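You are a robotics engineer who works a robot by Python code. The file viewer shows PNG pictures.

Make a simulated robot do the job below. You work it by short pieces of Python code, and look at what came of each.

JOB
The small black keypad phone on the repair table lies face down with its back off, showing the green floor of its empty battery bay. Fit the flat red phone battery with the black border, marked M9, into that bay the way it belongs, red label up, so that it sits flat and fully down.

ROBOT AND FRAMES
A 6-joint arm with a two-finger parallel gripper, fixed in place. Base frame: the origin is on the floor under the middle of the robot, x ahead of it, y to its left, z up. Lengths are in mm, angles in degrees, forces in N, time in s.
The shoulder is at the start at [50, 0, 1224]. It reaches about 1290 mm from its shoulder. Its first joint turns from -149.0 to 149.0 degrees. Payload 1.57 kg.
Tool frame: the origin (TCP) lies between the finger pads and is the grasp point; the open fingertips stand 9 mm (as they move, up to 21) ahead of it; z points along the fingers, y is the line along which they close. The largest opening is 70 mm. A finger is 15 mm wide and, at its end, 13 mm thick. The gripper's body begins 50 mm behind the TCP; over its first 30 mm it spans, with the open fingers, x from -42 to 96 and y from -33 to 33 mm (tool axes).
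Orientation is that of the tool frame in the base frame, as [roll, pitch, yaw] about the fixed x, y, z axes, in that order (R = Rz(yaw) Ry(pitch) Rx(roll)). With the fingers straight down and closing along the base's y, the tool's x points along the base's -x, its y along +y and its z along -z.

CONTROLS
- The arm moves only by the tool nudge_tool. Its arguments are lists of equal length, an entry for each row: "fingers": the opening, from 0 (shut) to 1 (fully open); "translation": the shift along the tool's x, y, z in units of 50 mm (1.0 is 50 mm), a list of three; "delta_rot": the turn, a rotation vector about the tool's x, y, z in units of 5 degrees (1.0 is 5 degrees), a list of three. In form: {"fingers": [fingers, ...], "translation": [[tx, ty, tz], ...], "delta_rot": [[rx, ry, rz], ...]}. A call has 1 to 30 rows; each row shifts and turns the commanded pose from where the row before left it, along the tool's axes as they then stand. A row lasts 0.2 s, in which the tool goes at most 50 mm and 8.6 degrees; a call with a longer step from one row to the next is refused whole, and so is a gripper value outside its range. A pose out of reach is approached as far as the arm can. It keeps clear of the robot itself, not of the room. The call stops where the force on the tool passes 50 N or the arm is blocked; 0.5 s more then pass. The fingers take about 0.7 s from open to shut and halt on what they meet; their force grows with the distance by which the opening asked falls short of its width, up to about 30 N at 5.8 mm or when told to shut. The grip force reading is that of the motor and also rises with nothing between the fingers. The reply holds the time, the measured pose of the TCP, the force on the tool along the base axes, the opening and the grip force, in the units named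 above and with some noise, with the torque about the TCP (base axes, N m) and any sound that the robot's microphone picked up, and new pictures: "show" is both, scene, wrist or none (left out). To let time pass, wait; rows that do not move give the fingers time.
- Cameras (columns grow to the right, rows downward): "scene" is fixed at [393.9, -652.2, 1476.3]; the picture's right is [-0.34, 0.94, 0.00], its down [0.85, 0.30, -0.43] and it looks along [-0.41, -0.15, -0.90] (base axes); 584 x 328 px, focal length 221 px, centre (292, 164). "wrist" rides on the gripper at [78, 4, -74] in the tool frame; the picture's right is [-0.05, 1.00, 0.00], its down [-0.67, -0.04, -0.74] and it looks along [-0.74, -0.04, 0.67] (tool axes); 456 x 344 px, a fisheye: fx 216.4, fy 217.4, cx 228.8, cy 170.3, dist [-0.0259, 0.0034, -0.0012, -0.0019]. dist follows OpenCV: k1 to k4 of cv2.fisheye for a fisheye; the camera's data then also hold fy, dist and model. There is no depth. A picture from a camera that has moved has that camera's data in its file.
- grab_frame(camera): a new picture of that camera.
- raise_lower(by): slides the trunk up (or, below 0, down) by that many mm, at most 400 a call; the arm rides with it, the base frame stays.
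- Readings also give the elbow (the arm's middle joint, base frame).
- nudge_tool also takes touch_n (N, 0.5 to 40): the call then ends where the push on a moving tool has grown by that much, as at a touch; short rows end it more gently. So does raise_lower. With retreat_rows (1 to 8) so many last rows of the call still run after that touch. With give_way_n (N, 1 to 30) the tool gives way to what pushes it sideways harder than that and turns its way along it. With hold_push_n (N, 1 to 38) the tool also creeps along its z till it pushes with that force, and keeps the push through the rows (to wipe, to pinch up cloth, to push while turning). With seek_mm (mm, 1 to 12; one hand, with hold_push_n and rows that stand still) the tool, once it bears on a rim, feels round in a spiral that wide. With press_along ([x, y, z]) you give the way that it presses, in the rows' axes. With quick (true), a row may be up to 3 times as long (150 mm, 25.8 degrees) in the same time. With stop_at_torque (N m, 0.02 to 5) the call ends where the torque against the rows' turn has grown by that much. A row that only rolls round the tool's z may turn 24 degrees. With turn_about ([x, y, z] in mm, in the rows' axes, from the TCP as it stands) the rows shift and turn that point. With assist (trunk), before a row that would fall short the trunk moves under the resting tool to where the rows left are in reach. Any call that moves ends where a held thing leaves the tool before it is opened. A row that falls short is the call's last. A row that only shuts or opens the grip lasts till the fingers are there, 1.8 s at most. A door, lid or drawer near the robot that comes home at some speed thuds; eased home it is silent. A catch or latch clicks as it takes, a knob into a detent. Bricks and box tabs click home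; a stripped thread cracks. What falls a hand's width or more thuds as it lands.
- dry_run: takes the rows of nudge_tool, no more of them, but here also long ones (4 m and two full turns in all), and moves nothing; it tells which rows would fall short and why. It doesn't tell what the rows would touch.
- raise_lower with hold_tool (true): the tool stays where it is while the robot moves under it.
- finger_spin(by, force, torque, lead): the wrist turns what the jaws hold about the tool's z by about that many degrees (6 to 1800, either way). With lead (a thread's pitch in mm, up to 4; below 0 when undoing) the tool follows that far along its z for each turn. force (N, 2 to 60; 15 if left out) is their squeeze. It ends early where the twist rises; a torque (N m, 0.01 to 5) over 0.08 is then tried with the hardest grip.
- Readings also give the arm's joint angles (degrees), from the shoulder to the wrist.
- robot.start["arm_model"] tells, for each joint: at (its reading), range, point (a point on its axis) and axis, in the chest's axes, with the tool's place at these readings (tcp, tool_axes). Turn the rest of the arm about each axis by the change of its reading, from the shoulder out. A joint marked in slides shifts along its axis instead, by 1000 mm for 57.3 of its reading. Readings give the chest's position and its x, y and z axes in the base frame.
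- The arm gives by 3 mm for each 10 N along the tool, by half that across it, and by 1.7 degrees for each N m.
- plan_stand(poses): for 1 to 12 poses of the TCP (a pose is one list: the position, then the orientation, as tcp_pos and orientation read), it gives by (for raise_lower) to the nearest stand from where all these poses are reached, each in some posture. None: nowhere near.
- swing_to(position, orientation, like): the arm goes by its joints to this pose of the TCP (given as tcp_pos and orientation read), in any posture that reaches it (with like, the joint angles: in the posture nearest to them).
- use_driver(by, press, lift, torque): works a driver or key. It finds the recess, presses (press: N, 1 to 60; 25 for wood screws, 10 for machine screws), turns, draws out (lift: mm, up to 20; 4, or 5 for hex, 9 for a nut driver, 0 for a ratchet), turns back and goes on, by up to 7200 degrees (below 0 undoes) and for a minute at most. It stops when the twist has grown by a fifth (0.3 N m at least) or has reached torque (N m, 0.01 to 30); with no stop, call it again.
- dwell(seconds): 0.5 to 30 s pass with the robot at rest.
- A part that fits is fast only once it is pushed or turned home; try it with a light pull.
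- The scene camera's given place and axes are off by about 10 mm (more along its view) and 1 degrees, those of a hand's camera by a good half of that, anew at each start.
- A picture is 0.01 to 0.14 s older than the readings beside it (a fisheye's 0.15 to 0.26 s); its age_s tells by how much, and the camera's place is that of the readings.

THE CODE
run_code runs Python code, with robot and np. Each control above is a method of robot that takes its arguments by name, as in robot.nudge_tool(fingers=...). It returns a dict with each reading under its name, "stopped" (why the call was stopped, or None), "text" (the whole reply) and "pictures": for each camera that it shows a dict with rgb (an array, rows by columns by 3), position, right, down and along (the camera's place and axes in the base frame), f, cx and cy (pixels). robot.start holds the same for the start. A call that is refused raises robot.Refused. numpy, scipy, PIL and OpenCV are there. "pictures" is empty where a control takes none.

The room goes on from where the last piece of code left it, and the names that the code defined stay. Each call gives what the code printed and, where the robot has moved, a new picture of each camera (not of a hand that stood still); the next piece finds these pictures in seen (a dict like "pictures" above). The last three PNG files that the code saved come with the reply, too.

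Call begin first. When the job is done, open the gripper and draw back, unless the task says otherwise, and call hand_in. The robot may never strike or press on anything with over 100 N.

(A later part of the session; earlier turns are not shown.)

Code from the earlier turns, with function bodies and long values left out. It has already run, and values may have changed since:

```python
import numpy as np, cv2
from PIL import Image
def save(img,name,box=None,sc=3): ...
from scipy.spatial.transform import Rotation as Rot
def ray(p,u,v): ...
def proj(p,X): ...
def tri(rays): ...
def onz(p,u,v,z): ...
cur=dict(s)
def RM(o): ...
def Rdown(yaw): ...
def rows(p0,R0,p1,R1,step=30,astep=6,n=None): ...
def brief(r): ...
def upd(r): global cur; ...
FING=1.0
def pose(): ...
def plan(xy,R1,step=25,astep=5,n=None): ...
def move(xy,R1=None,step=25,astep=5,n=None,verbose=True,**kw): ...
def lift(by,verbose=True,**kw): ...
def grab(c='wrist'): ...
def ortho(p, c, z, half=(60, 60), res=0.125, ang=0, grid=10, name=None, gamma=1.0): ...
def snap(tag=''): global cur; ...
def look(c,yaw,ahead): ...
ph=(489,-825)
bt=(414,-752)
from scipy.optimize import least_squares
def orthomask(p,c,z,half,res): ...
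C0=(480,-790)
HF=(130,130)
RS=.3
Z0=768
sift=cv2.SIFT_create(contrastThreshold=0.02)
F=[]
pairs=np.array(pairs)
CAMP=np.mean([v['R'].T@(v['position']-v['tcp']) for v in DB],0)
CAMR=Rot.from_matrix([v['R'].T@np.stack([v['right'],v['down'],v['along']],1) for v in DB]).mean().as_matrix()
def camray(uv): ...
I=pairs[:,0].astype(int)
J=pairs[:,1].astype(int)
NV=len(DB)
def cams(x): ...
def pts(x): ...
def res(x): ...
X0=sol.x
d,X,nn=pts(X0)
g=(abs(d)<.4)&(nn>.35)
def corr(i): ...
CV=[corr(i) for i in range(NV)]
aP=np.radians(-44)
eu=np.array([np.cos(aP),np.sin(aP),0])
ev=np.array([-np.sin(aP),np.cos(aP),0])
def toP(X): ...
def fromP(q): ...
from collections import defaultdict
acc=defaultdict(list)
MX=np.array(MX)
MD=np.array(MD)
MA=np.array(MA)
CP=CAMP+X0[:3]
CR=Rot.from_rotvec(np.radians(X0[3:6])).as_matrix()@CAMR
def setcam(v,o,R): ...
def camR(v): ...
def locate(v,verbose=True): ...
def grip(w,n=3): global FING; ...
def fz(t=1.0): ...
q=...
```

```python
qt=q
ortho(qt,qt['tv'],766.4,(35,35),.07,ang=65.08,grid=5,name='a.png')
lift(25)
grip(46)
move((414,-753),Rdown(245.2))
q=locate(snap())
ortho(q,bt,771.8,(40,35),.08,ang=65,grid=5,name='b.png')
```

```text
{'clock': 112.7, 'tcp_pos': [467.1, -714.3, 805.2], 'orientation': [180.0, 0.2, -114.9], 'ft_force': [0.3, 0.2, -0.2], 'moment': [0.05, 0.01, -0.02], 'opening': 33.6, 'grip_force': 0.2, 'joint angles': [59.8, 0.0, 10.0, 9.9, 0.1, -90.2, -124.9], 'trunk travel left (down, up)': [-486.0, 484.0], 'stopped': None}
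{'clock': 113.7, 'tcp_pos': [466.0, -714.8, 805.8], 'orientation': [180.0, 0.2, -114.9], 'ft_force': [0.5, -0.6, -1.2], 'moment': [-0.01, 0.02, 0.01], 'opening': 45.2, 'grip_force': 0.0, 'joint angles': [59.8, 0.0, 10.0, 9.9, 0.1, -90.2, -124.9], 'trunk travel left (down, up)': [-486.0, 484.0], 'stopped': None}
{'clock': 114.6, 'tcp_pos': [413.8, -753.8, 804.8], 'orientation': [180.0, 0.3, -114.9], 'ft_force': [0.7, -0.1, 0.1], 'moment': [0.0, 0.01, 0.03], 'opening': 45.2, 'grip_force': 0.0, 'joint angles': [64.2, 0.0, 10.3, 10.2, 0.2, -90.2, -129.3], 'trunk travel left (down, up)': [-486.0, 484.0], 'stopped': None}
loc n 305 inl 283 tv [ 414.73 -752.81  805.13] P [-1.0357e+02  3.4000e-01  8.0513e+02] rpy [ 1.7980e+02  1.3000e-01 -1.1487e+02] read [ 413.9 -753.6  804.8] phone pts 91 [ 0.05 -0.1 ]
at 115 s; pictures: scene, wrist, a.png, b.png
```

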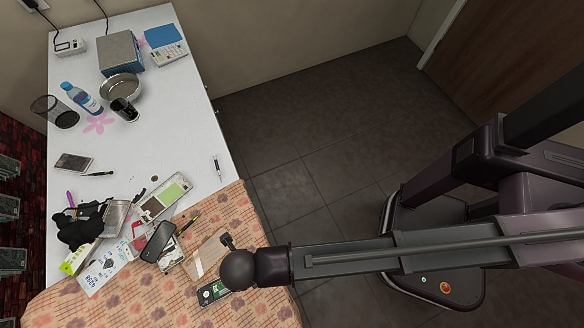

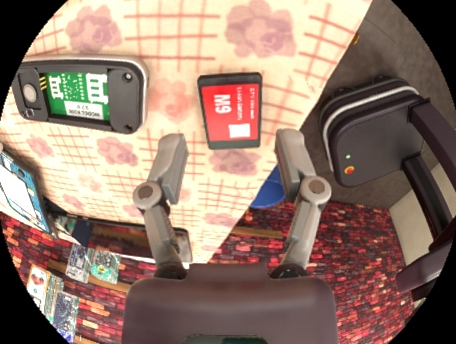

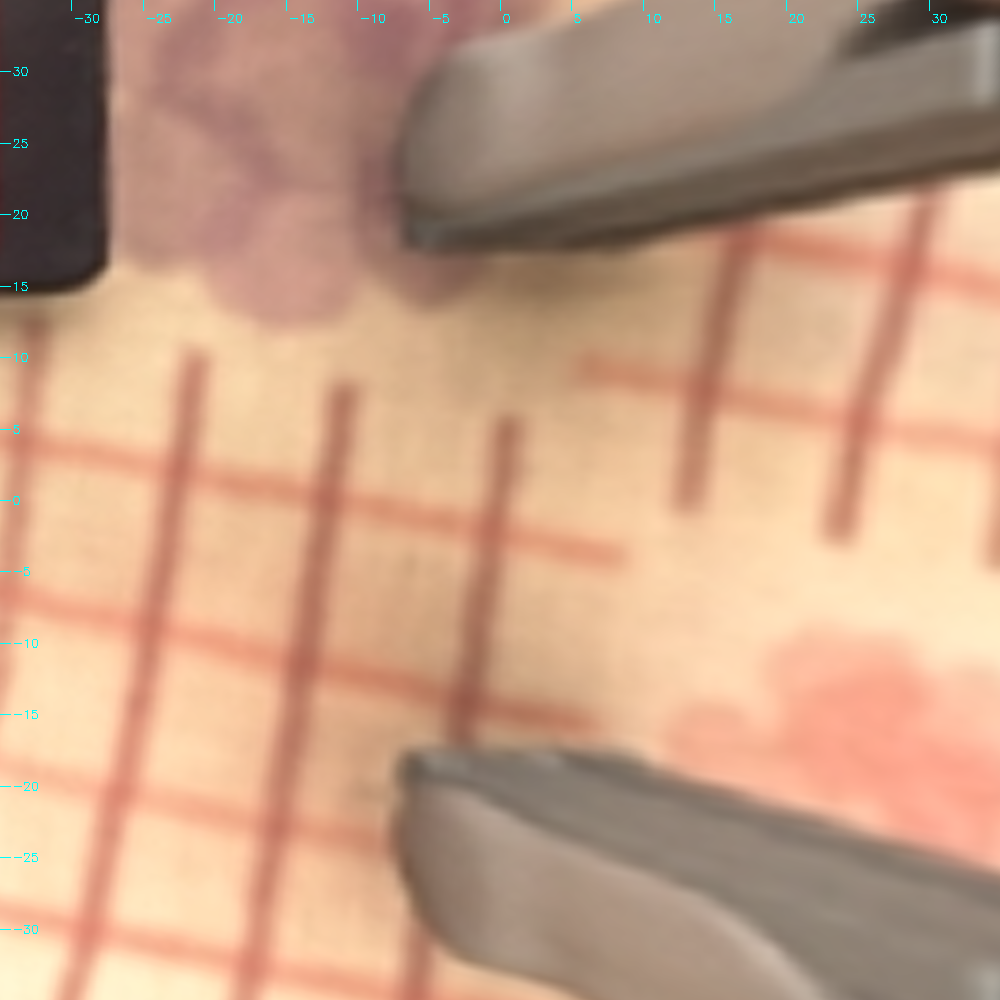

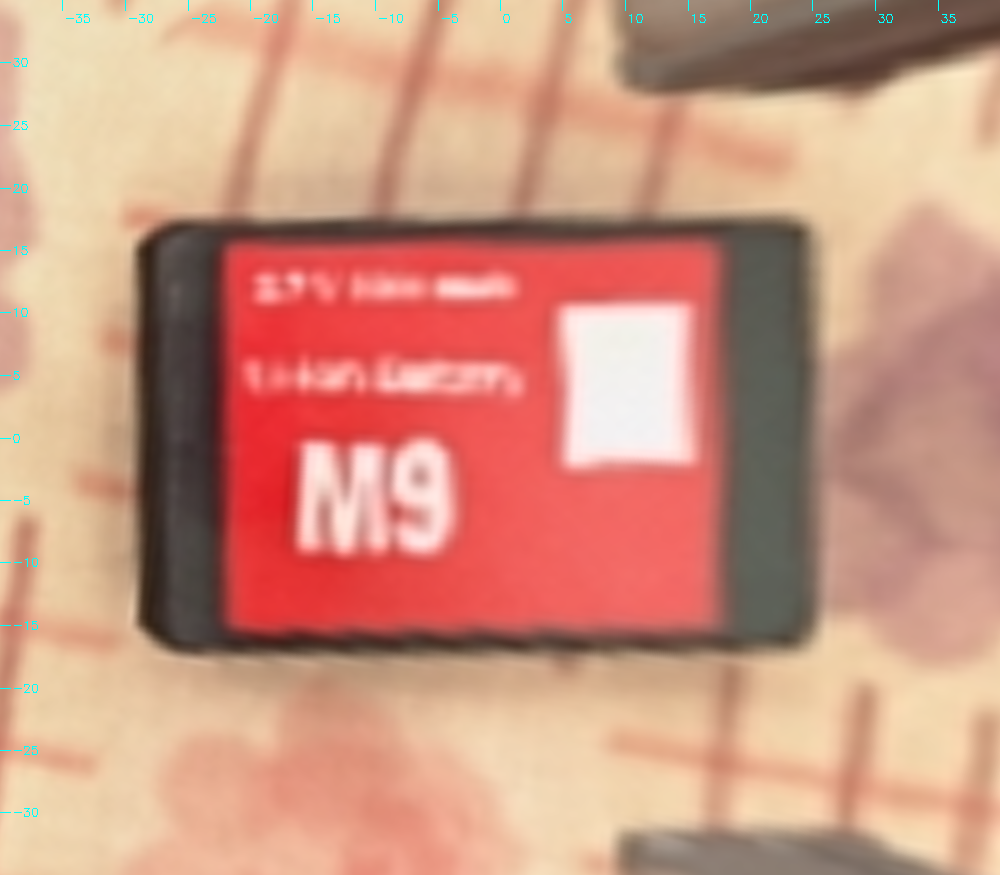

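```python
def rel(dxy,dyaw=0,n=1,tilt=(0,0),**kw):
    p,R=pose()
    R1=Rot.from_rotvec(np.radians([tilt[0],tilt[1],dyaw])).as_matrix()@R
    return move(p[:2]+np.array(dxy[:2]),R1,n=n,verbose=False,**kw)
lift(-12,False)
q=locate(snap())
rel(np.array([413.5,-752.4])-q['tv'][:2])
q=locate(snap())
ortho(q,bt,771.8,(40,35),.08,ang=65,grid=5,name='b.png')
```

```text
loc n 257 inl 242 tv [ 414.61 -752.75  792.61] P [-1.0371e+02  3.0000e-01  7.9261e+02] rpy [ 1.7980e+02  1.6000e-01 -1.1488e+02] read [ 414.1 -753.3  792.9] phone pts 107 [-0.   -0.09]
loc n 240 inl 222 tv [ 413.59 -753.12  792.53] P [-1.0418e+02 -6.8000e-01  7.9253e+02] rpy [ 1.7981e+02  1.6000e-01 -1.1489e+02] read [ 412.3 -754.3  791.6] phone pts 105 [ 0.02 -0.04]
at 117 s; pictures: scene, wrist, b.png
```

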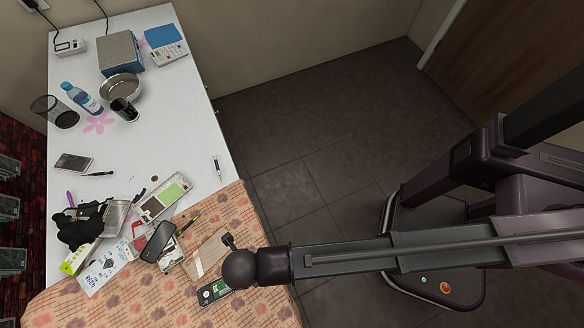

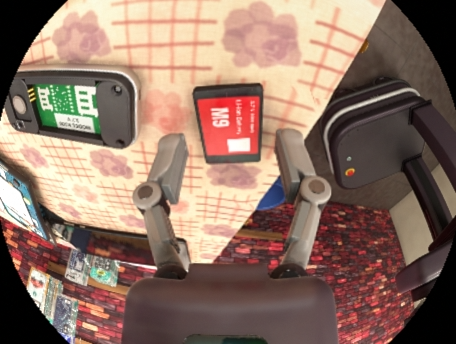

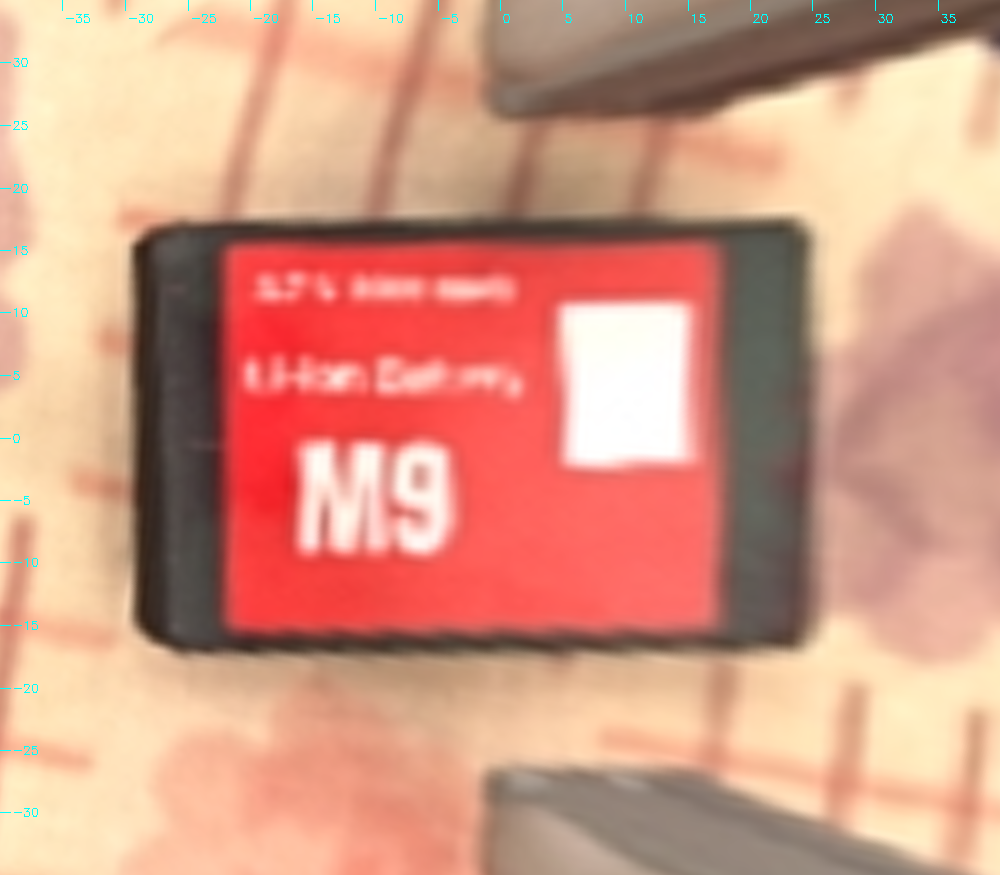

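```python
lift(-8.5,False)
q=locate(snap())
while q['tv'][2]>783.3:
    lift(-1,False);q=locate(snap());print(cur['ft_force'])
ortho(q,bt,771.8,(40,35),.08,ang=65,grid=5,name='b.png')
```

```text
loc n 244 inl 223 tv [ 413.34 -753.14  784.08] P [-104.34   -0.87  784.08] rpy [ 1.7983e+02  1.7000e-01 -1.1488e+02] read [ 414.2 -754.1  784. ] phone pts 101 [-0.04 -0.06]
loc n 219 inl 197 tv [ 413.24 -753.13  783.04] P [-104.42   -0.93  783.04] rpy [ 1.7979e+02  1.4000e-01 -1.1489e+02] read [ 413.6 -753.   782.2] phone pts 96 [-0.01 -0.08]
[-0.9, -0.5, -0.5]
at 120 s; pictures: scene, wrist, b.png
```

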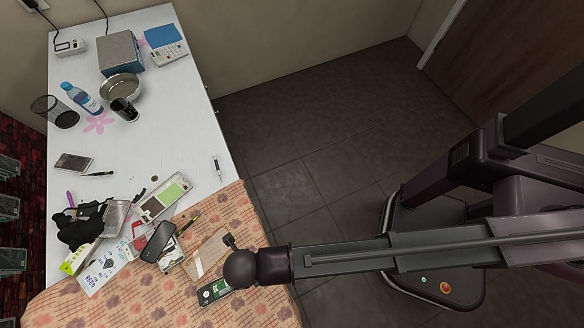

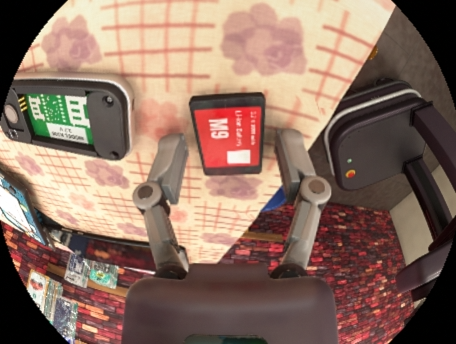

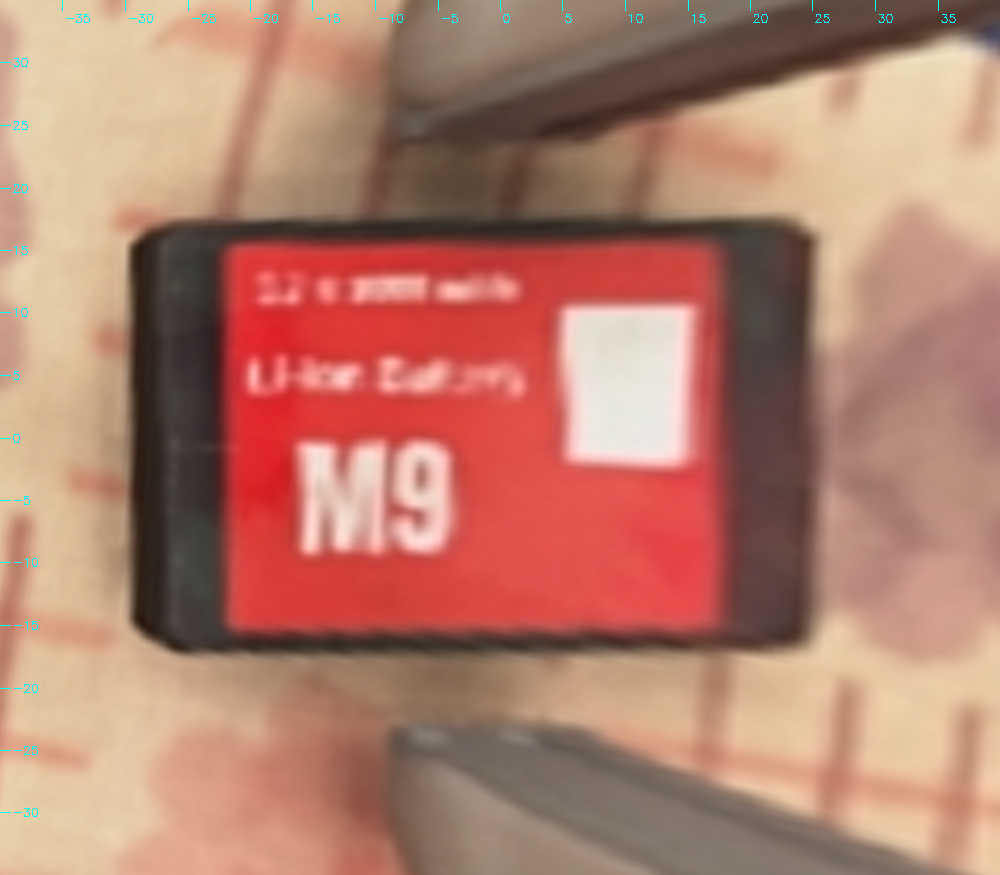

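```python
qref=q
grip(38);grip(31)
q=locate(snap());brief(cur)
ortho(q,bt,771.8,(40,35),.08,ang=65,grid=5,name='b.png')
```

```text
{'clock': 120.7, 'tcp_pos': [413.4, -752.9, 782.2], 'orientation': [-179.6, -0.1, -114.9], 'ft_force': [0.9, 0.0, -0.7], 'moment': [0.03, -0.01, 0.0], 'opening': 37.6, 'grip_force': 0.0, 'joint angles': [64.3, 0.0, 10.3, 10.1, 0.1, -89.7, -129.4], 'trunk travel left (down, up)': [-464.0, 506.0], 'stopped': None}
{'clock': 121.7, 'tcp_pos': [414.5, -753.2, 782.4], 'orientation': [-179.6, -0.1, -114.9], 'ft_force': [0.2, 1.1, 0.9], 'moment': [-0.03, -0.04, 0.02], 'opening': 35.2, 'grip_force': 17.3, 'joint angles': [64.2, 0.0, 10.3, 10.1, 0.1, -89.7, -129.3], 'trunk travel left (down, up)': [-464.0, 506.0], 'stopped': None}
loc n 250 inl 226 tv [ 413.94 -752.79  783.04] P [-1.0416e+02 -2.0000e-01  7.8304e+02] rpy [-179.82   -0.18 -114.88] read [ 414.4 -753.2  782.4] phone pts 110 [-0.04 -0.05]
{'clock': 122.2, 'tcp_pos': [414.4, -753.2, 782.4], 'orientation': [-179.6, -0.1, -114.9], 'ft_force': [0.1, -0.2, 0.4], 'moment': [0.02, -0.01, 0.01], 'opening': 35.2, 'grip_force': 17.3, 'joint angles': [64.2, 0.0, 10.3, 10.1, 0.1, -89.7, -129.3], 'trunk travel left (down, up)': [-464.0, 506.0], 'stopped': None}
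at 122 s; pictures: scene, wrist, b.png
```

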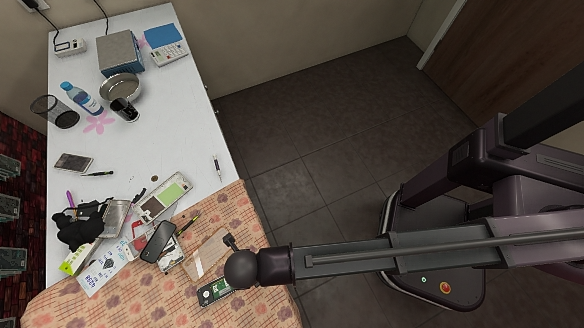

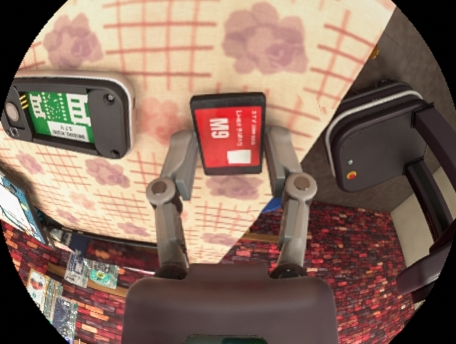

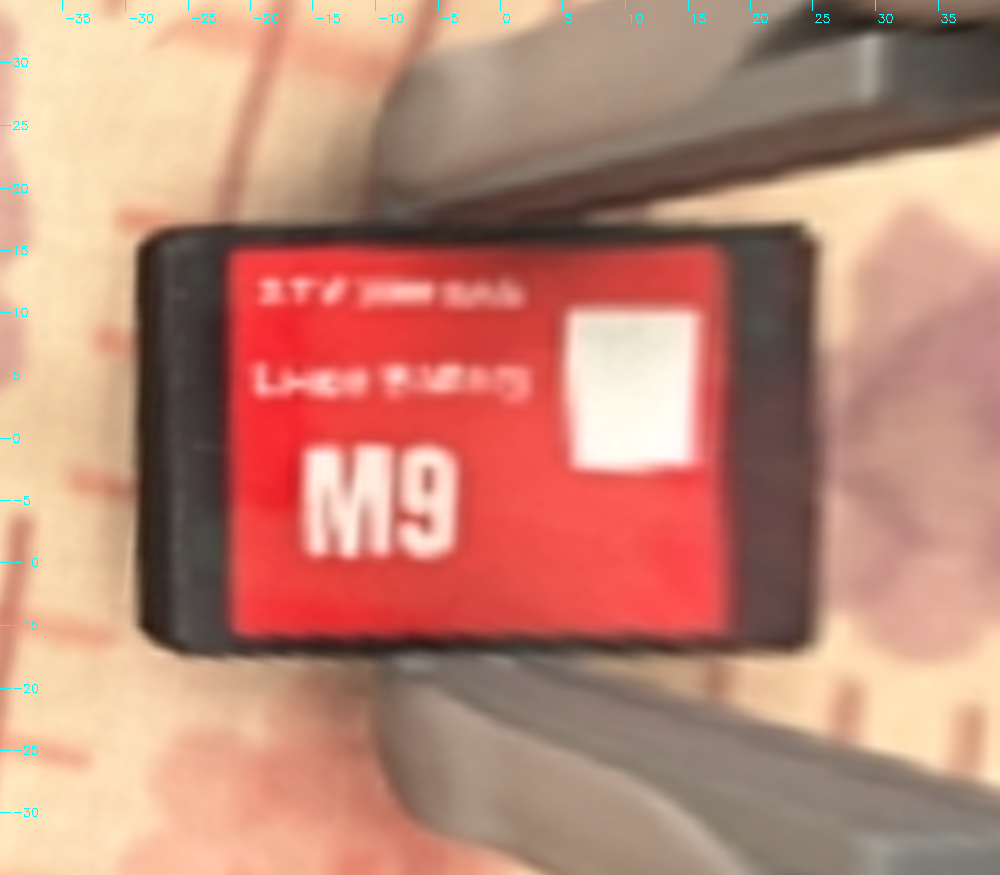

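```python
qg=q
aB=np.radians(65.2);RB=Rot.from_rotvec([0,0,aB]).as_matrix()
a65=Rot.from_rotvec([0,0,np.radians(65)]).as_matrix()
pB=np.array([bt[0],bt[1],771.8])+a65@np.array([-0.3,-0.05,0])   # top centre
B_R=qg['Rv'].T@RB;B_p=qg['Rv'].T@(pB-qg['tv']);print(B_p)
def bshift(v):
    a=np.float32(qg['rgb'][100:172,200:264,1]);b=np.float32(v['rgb'][100:172,200:264,1])
    W=np.eye(2,3,dtype=np.float32)
    cc,W=cv2.findTransformECC(a,b,W,cv2.MOTION_AFFINE)
    c=np.array([[0,0,1],[64,0,1],[0,72,1],[64,72,1.]])
    return round(cc,3),(c@W.T-c[:,:2]).round(2).tolist()
lift(6,False);q=locate(snap());print(bshift(q),cur['opening'],cur['grip_force'])
lift(22,False);q=locate(snap());print(bshift(q),cur['opening'],cur['grip_force'])
```

```text
[-0.47718518  0.26328054 11.23742272]
loc n 254 inl 232 tv [ 413.79 -752.88  788.74] P [-1.0420e+02 -3.7000e-01  7.8874e+02] rpy [-179.83   -0.2  -114.9 ] read [ 412.1 -752.5  789.5] phone pts 100 [-0.03 -0.07]
(0.999, [[0.19, 0.0], [-0.18, 0.15], [0.23, -0.16], [-0.14, -0.01]]) 35.2 17.6
loc n 328 inl 305 tv [ 413.57 -752.97  811.56] P [-1.0430e+02 -5.9000e-01  8.1156e+02] rpy [-179.82   -0.23 -114.89] read [ 413.  -754.3  811. ] phone pts 96 [ 0.01 -0.08]
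(0.996, [[0.38, -0.02], [-0.44, 0.09], [0.55, -0.03], [-0.27, 0.08]]) 35.2 17.2
at 125 s; pictures: scene, wrist
```

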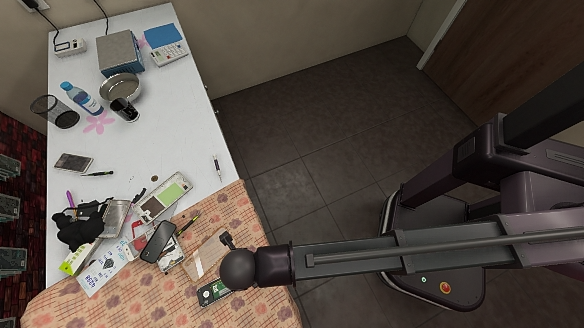

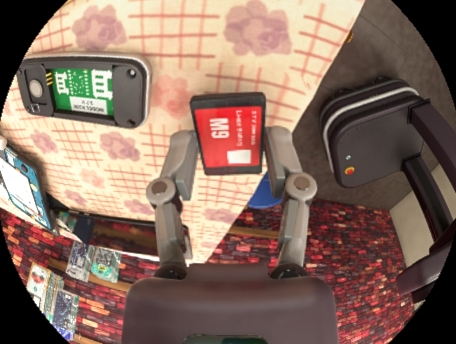

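```python
def edgepos(prof,coord):
    gr=np.abs(np.gradient(cv2.GaussianBlur(prof[None].astype(np.float32),(0,0),2)[0]));k=gr.argmax();return coord[k]
for i,side in [(4,1),(3,1),(6,-1),(5,-1),(0,1),(0,-1),(8,1),(8,-1)]:
    zz=773.6 if i not in (0,8) else 777.9
    im=ortho(CV[i],ph,zz,(40,25),.05,ang=-44,grid=0).astype(float)
    gn=im[...,1]-0.5*(im[...,0]+im[...,2])
    us=np.arange(-40,40,.05);vs=np.arange(25,-25,-.05)
    out=[]
    for u0,u1 in ([(-29,-24),(11,17),(17,23)] if side==1 else [(-30,-28.5),(20,22.5)]):
        m=(vs*side>17.4)&(vs*side<21)
        out.append(round(edgepos(gn[m][:,(us>u0)&(us<u1)].mean(1),vs[m]),2))
    print(i,side,out)
for i,side in [(0,1),(1,1),(2,1),(8,-1),(7,-1)]:
    im=ortho(CV[i],ph,773.6,(40,25),.05,ang=-44,grid=0).astype(float);gn=im[...,1]-0.5*(im[...,0]+im[...,2]);out=[]
    for v0,v1 in [(8,16),(-3,4),(-9,-4),(-17,-14.5)]:
        m=(us>23)&(us<28) if side==1 else (us>-33)&(us<-29)
        out.append(round(edgepos(gn[(vs>v0)&(vs<v1)][:,m].mean(0),us[m]),2))
    print(i,side,out)
tg=fromP([-3.2,0.2,0])
move(tg[:2],Rdown(136.2),step=10,astep=4)
q=locate(snap());print(bshift(q))
def bpose(q):
    p=q['tv']+q['Rv']@B_p;R=Rot.from_rotvec([0,0,-aP]).as_matrix()@q['Rv']@B_R
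    e=Rot.from_matrix(R).as_euler('xyz',degrees=True)
    print('battery top centre (P)',toP(p).round(2),'rpy',e.round(2));return toP(p),e
bpose(q)
ortho(q,ph,778,(65,35),.1,ang=-44,grid=5,name='b.png')
```

```text
4 1 [np.float64(18.05), np.float64(18.8), np.float64(18.35)]
3 1 [np.float64(18.45), np.float64(18.55), np.float64(18.6)]
6 -1 [np.float64(-18.7), np.float64(-17.65)]
5 -1 [np.float64(-18.25), np.float64(-18.2)]
0 1 [np.float64(17.8), np.float64(17.9), np.float64(17.85)]
0 -1 [np.float64(-17.65), np.float64(-17.8)]
8 1 [np.float64(18.15), np.float64(17.75), np.float64(18.05)]
8 -1 [np.float64(-18.75), np.float64(-17.75)]
0 1 [np.float64(24.8), np.float64(24.85), np.float64(24.75), np.float64(25.55)]
1 1 [np.float64(24.75), np.float64(25.0), np.float64(25.0), np.float64(25.6)]
2 1 [np.float64(24.75), np.float64(24.65), np.float64(23.65), np.float64(25.5)]
8 -1 [np.float64(-30.8), np.float64(-30.65), np.float64(-30.55), np.float64(-31.2)]
7 -1 [np.float64(-30.8), np.float64(-30.55), np.float64(-30.1), np.float64(-30.45)]
{'clock': 131.0, 'tcp_pos': [487.7, -821.5, 811.6], 'orientation': [-180.0, -0.4, 136.5], 'ft_force': [0.0, 0.7, 0.1], 'moment': [-0.01, 0.0, -0.05], 'opening': 35.2, 'grip_force': 16.9, 'joint angles': [61.9, 0.0, 13.0, 12.8, -0.2, -90.2, -18.4], 'trunk travel left (down, up)': [-492.0, 478.0], 'stopped': None}
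loc n 527 inl 520 tv [ 486.73 -821.55  811.43] P [ -4.03   0.9  811.43] rpy [-179.9    -0.27  136.48] read [ 487.5 -821.9  811.6] phone pts 1 [-0.09 -0.21]
(0.941, [[-0.23, -0.1], [0.25, -0.37], [-0.07, 0.07], [0.41, -0.2]])
battery top centre (P) [ -3.6    1.15 800.19] rpy [0.08 0.09 0.56]
at 131 s; pictures: scene, wrist, b.png
```

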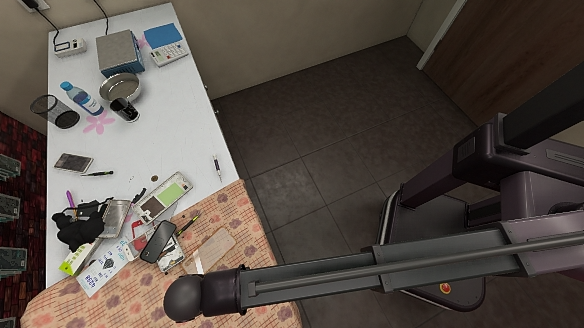

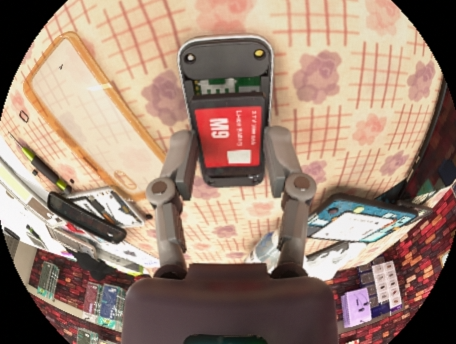

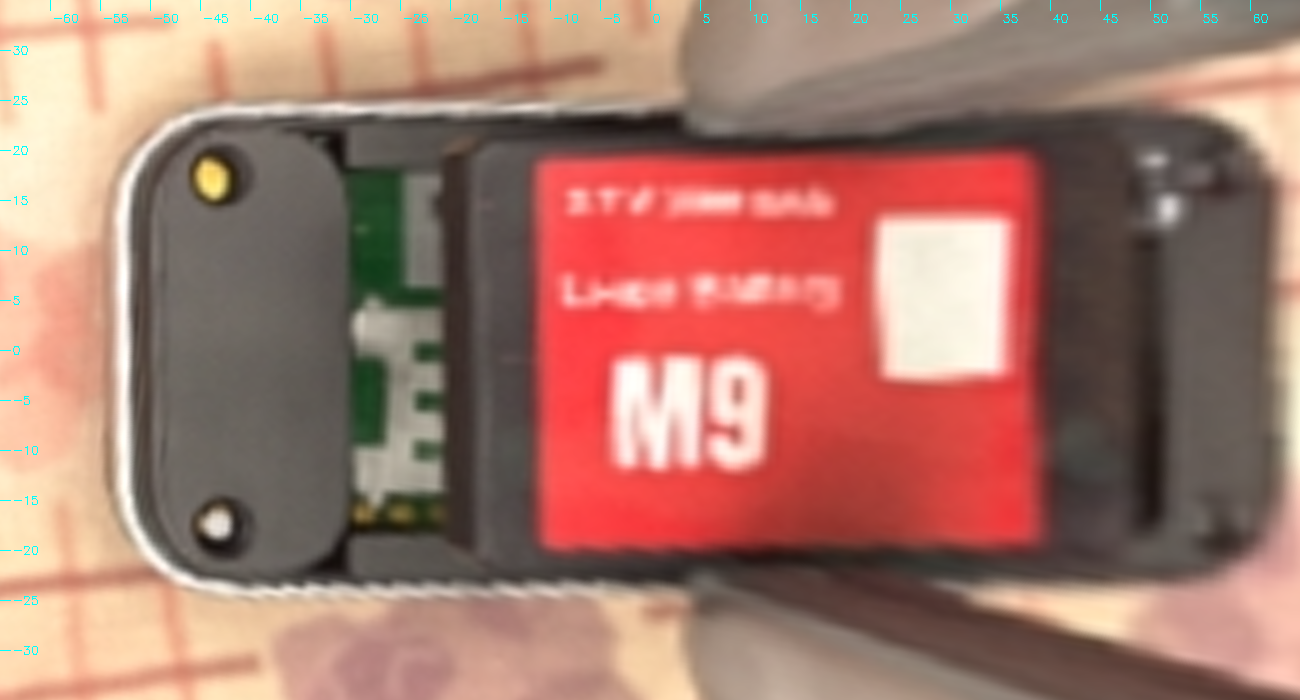

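```python
lift(-11.5,False)
q=locate(snap());b,e=bpose(q)
TG=np.array([-3.3,0.1])
for k in range(4):
    err=TG-b[:2]
    if np.abs(err).max()<0.3 and abs(e[2]-0.15)<.35: break
    rel(err[0]*eu+err[1]*ev,dyaw=(0.15-e[2]))
    q=locate(snap());b,e=bpose(q)
a=ortho(q,ph,779,(60,30),.1,ang=-44,grid=5);c=ortho(CV[2],ph,779,(60,30),.1,ang=-44,grid=5)
Image.fromarray(np.vstack([a,c])).save('b.png')
```

```text
loc n 515 inl 500 tv [ 486.5  -821.62  799.27] P [-4.1500e+00  6.9000e-01  7.9927e+02] rpy [-179.9    -0.26  136.47] read [ 486.5 -821.9  799.2] phone pts 0 
battery top centre (P) [ -3.72   0.94 788.03] rpy [0.08 0.08 0.55]
loc n 510 inl 496 tv [ 486.75 -822.62  799.46] P [-3.2800e+00  1.5000e-01  7.9946e+02] rpy [-179.92   -0.29  135.98] read [ 484.5 -822.   800. ] phone pts 0 
battery top centre (P) [-2.8600e+00  4.0000e-01  7.8822e+02] rpy [0.1  0.11 0.06]
loc n 516 inl 502 tv [ 485.73 -823.01  799.42] P [ -3.73  -0.84 799.42] rpy [-179.94   -0.31  135.99] read [ 486.1 -824.1  798.5] phone pts 0 
battery top centre (P) [-3.3200e+00 -5.9000e-01  7.8818e+02] rpy [0.12 0.13 0.07]
loc n 506 inl 496 tv [ 486.24 -821.72  799.46] P [-4.2600e+00  4.4000e-01  7.9946e+02] rpy [-179.93   -0.28  135.99] read [ 487.1 -822.8  799.5] phone pts 0 
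battery top centre (P) [-3.8400e+00  6.9000e-01  7.8822e+02] rpy [0.11 0.1  0.07]
loc n 523 inl 514 tv [ 486.48 -822.74  799.46] P [-3.3800e+00 -1.3000e-01  7.9946e+02] rpy [-179.92   -0.28  135.99] read [ 487.2 -822.4  799.7] phone pts 0 
battery top centre (P) [-2.9600e+00  1.2000e-01  7.8822e+02] rpy [0.1  0.1  0.07]
at 137 s; pictures: scene, wrist, b.png
```

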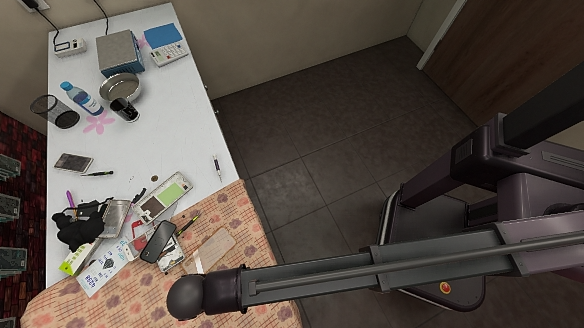

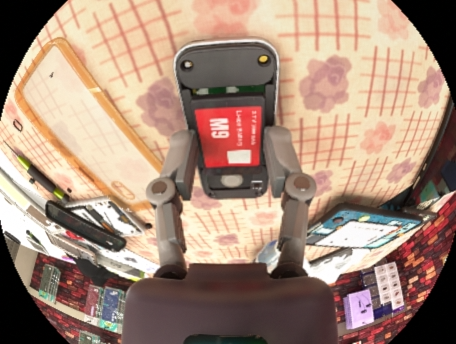

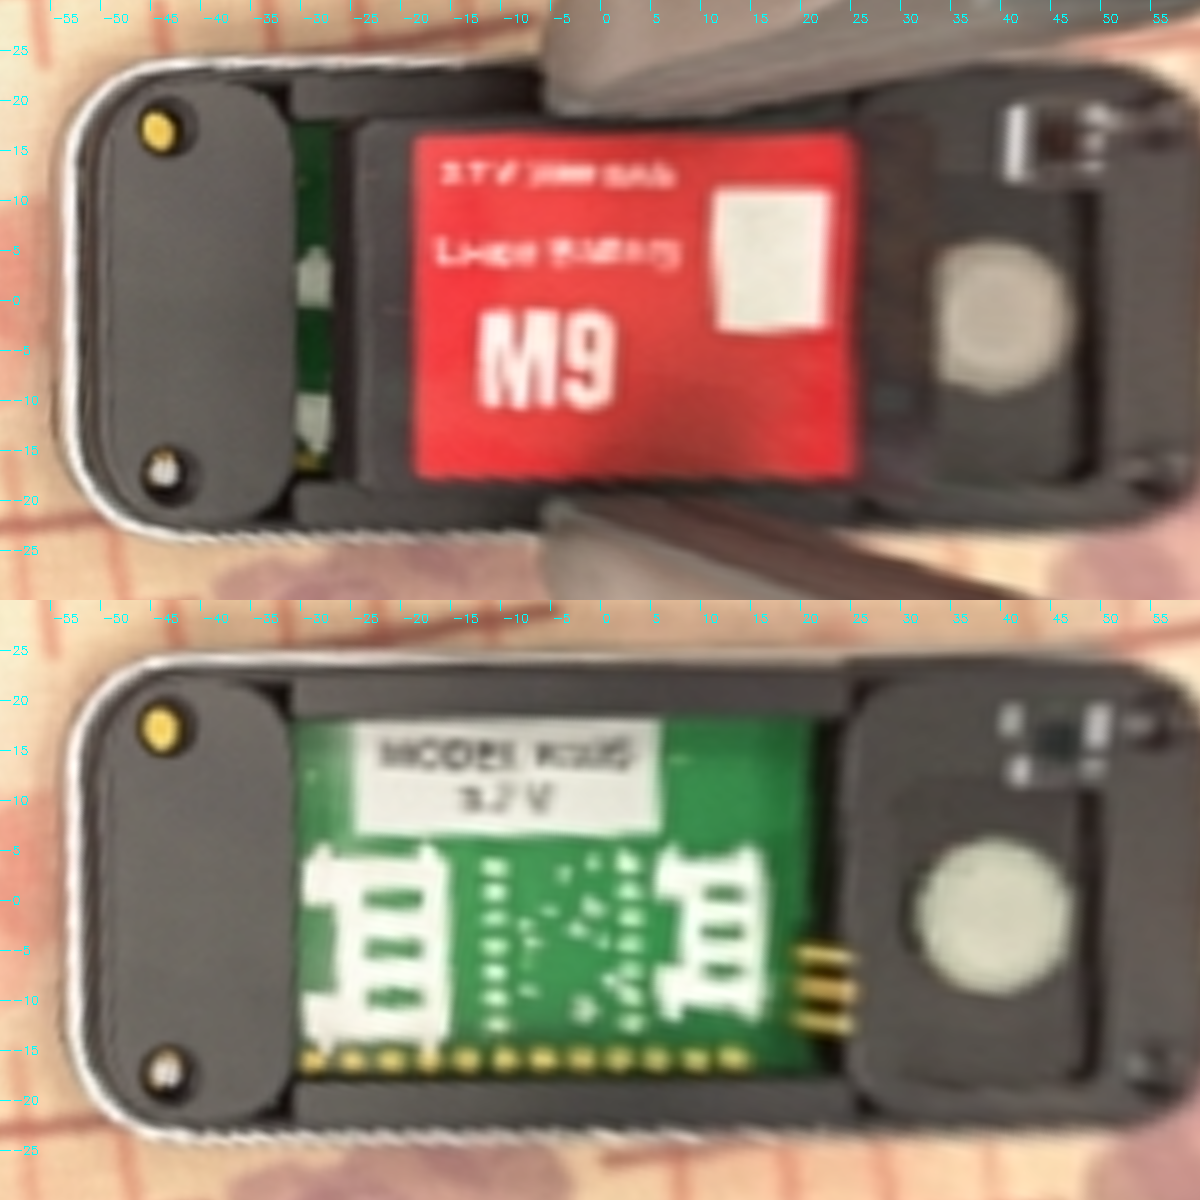

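```python
lift(-2,False)
for k in range(9):
    v=snap();f,m=np.array(cur['ft_force']),np.array(cur['moment'])
    q=locate(v,False);b,e=bpose(q);print('   ',f,m,bshift(q),cur['opening'])
    if f[2]>1.8 or b[2]<781.4: break
    lift(-1,False)
ortho(q,ph,b[2],(60,30),.1,ang=-44,grid=5,name='b.png',gamma=.7)
```

```text
battery top centre (P) [-3.0000e+00  4.0000e-02  7.8605e+02] rpy [0.11 0.1  0.07]
    [ 1.1  0.1 -0.8] [0.04 0.   0.02] (0.934, [[-0.08, -0.2], [-0.31, 0.35], [0.65, -0.6], [0.42, -0.05]]) 35.2
battery top centre (P) [-3.0500e+00 -6.0000e-02  7.8488e+02] rpy [0.11 0.08 0.07]
    [ 0.  -0.4  0.2] [ 0.    0.   -0.03] (0.934, [[-0.14, -0.18], [-0.26, 0.1], [0.57, -0.38], [0.45, -0.1]]) 35.2
battery top centre (P) [-3.1000e+00 -1.4000e-01  7.8491e+02] rpy [0.09 0.08 0.07]
    [ 0.6 -0.8  1. ] [-0.04  0.01  0.01] (0.934, [[-0.12, -0.18], [-0.27, 0.09], [0.58, -0.36], [0.44, -0.1]]) 35.2
battery top centre (P) [-3.1400e+00 -2.5000e-01  7.8375e+02] rpy [0.11 0.12 0.06]
    [0.2 0.3 0.2] [-0.01 -0.02 -0.01] (0.933, [[-0.08, -0.11], [-0.22, 0.0], [0.51, -0.31], [0.37, -0.21]]) 35.2
battery top centre (P) [-3.1700e+00 -3.4000e-01  7.8255e+02] rpy [0.12 0.12 0.07]
    [ 0.3 -0.3 -0.3] [ 0.   -0.05  0.  ] (0.934, [[-0.03, -0.06], [-0.21, -0.01], [0.51, -0.29], [0.34, -0.24]]) 35.2
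battery top centre (P) [-3.3100e+00 -3.6000e-01  7.8149e+02] rpy [0.14 0.11 0.06]
    [-0.1  1.4  0.3] [ 0.02 -0.02  0.01] (0.934, [[-0.06, -0.09], [-0.2, -0.05], [0.48, -0.26], [0.35, -0.22]]) 35.2
battery top centre (P) [-3.320e+00 -3.700e-01  7.813e+02] rpy [ 0.35 -0.13  0.05]
    [ 0.6 -1.4 11.4] [ 0.01 -0.17 -0.03] (0.935, [[-0.08, -0.05], [-0.18, -0.08], [0.48, -0.21], [0.37, -0.23]]) 35.2
at 144 s; pictures: scene, wrist, b.png
```

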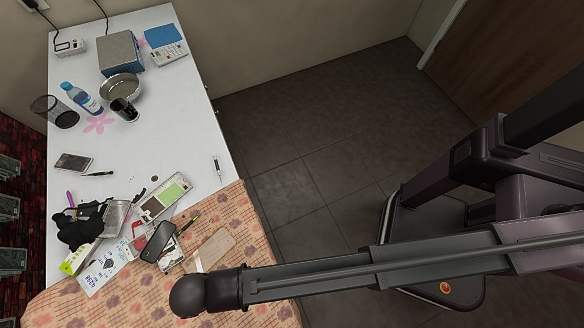

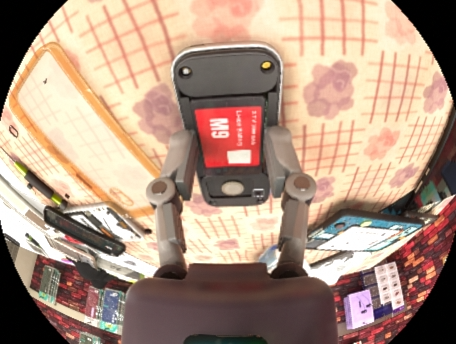

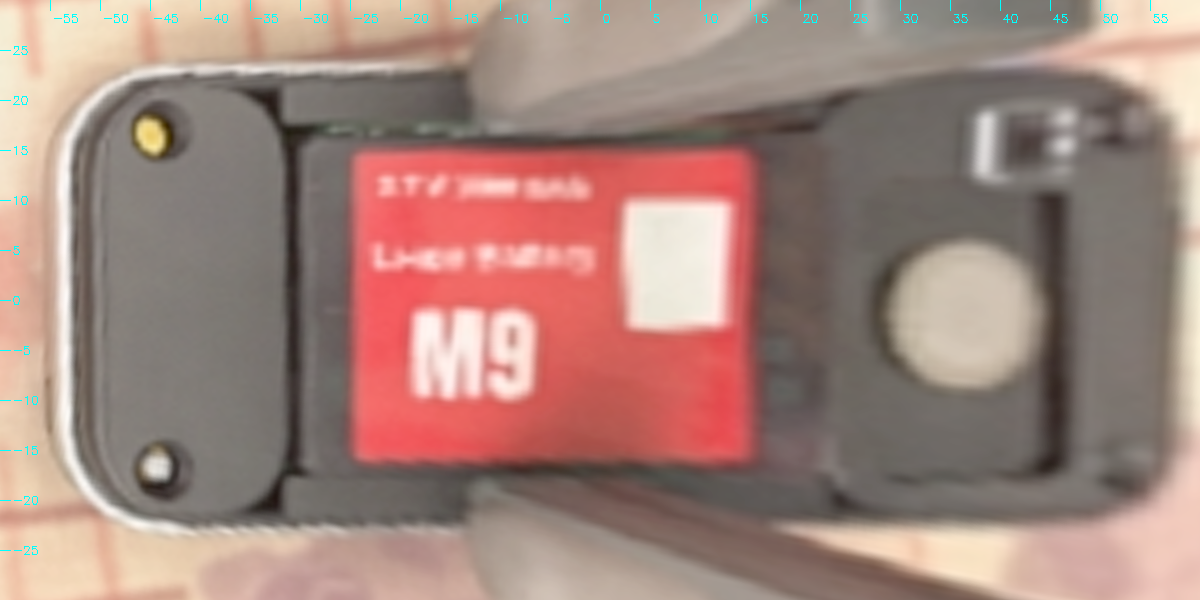

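```python
for k in range(3):
    lift(1,False)
    v=snap();f,m=np.array(cur['ft_force']),np.array(cur['moment'])
    q=locate(v,False);b,e=bpose(q);print('   ',f,m,bshift(q),cur['opening'])
    if f[2]<3: break
ortho(q,ph,b[2],(60,30),.1,ang=-44,grid=5,name='b.png',gamma=.7)
```

```text
battery top centre (P) [-3.2600e+00 -2.2000e-01  7.8138e+02] rpy [0.2  0.05 0.04]
    [-1.5  0.1  3.9] [ 0.02 -0.04 -0.02] (0.934, [[-0.06, -0.11], [-0.22, -0.09], [0.5, -0.22], [0.34, -0.21]]) 35.2
battery top centre (P) [-3.3000e+00 -2.4000e-01  7.8221e+02] rpy [0.11 0.12 0.07]
    [-0.6 -0.5 -0.1] [ 0.02 -0.01  0.01] (0.934, [[-0.03, -0.07], [-0.2, -0.01], [0.49, -0.29], [0.33, -0.23]]) 35.2
at 146 s; pictures: scene, wrist, b.png
```

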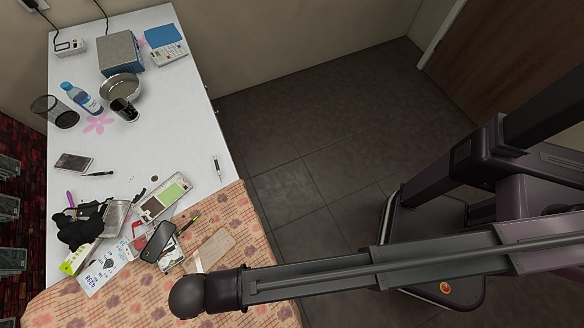

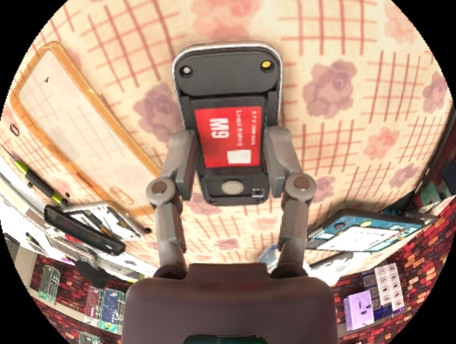

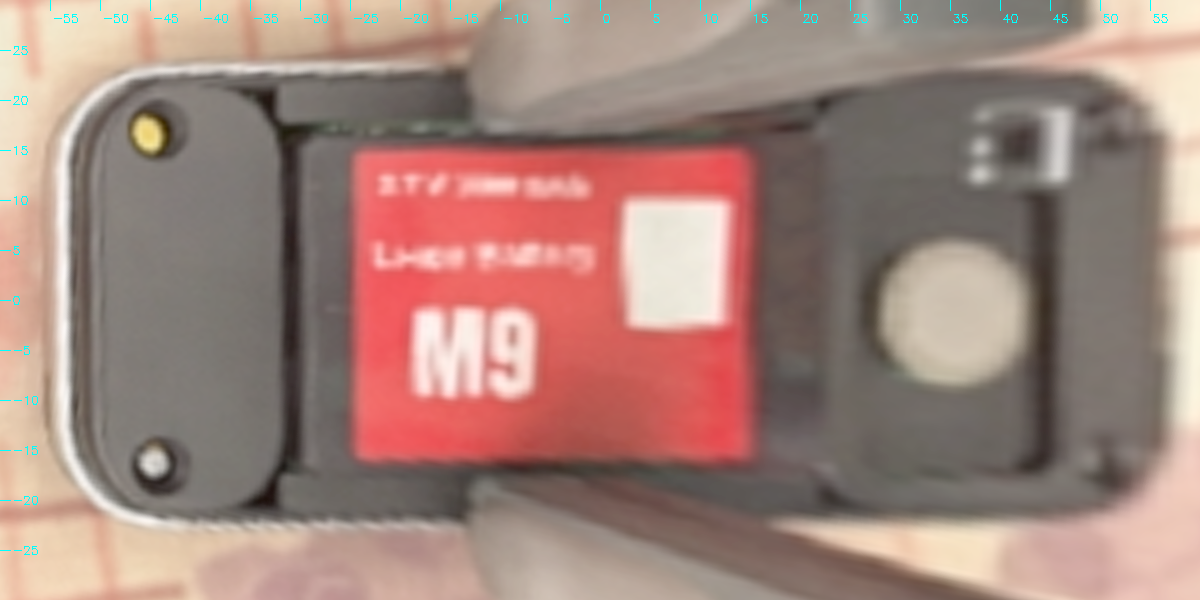

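```python
r=grip(42);print(r['text'])
q=locate(snap())
a=ortho(q,ph,779,(60,30),.1,ang=-44,grid=5,gamma=.7)
lift(20,False)
q=locate(snap())
c=ortho(q,ph,779,(60,30),.1,ang=-44,grid=5,gamma=.7)
Image.fromarray(np.vstack([a,c])).save('b.png')
```

```text
{'clock': 147.2, 'tcp_pos': [486.1, -822.2, 793.1], 'orientation': [-179.9, -0.3, 136.1], 'ft_force': [1.0, -0.3, 0.5], 'moment': [0.01, -0.02, -0.01], 'opening': 42.3, 'grip_force': 0.0, 'joint angles': [62.0, 0.0, 13.0, 12.9, -0.2, -90.2, -18.1], 'trunk travel left (down, up)': [-475.0, 495.0], 'stopped': None}
clock: 147.2
tcp_pos: [486.1, -822.2, 793.1]
orientation: [-179.9, -0.3, 136.1]
ft_force: [1.0, -0.3, 0.5]
mean force: [0.22, 0.06, -0.09]
moment: [0.01, -0.02, -0.01]
opening: 42.3
grip_force: 0.0
joint angles: [62.0, 0.0, 13.0, 12.9, -0.2, -90.2, -18.1]
elbow: [434.9, -736.1, 981.5]
joints allow a turn about the tool's z of: [190.0, -150.0]
trunk travel left (down, up): [-475.0, 495.0]
chest position: [-1.6, -0.1, 979.0]
chest axes: [[1.0, 0.0, 0.0001], [0.0, 1.0, 0.0], [-0.0001, 0.0, 1.0]]
loc n 487 inl 471 tv [ 485.91 -822.82  793.51] P [-3.7300e+00 -5.7000e-01  7.9351e+02] rpy [-179.92   -0.27  135.99] read [ 486.1 -822.2  793.1] phone pts 0 
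loc n 506 inl 499 tv [ 486.01 -822.64  813.31] P [-3.7900e+00 -3.8000e-01  8.1331e+02] rpy [-179.92   -0.28  135.98] read [ 485.5 -823.7  813.7] phone pts 0
at 149 s; pictures: scene, wrist, b.png
```

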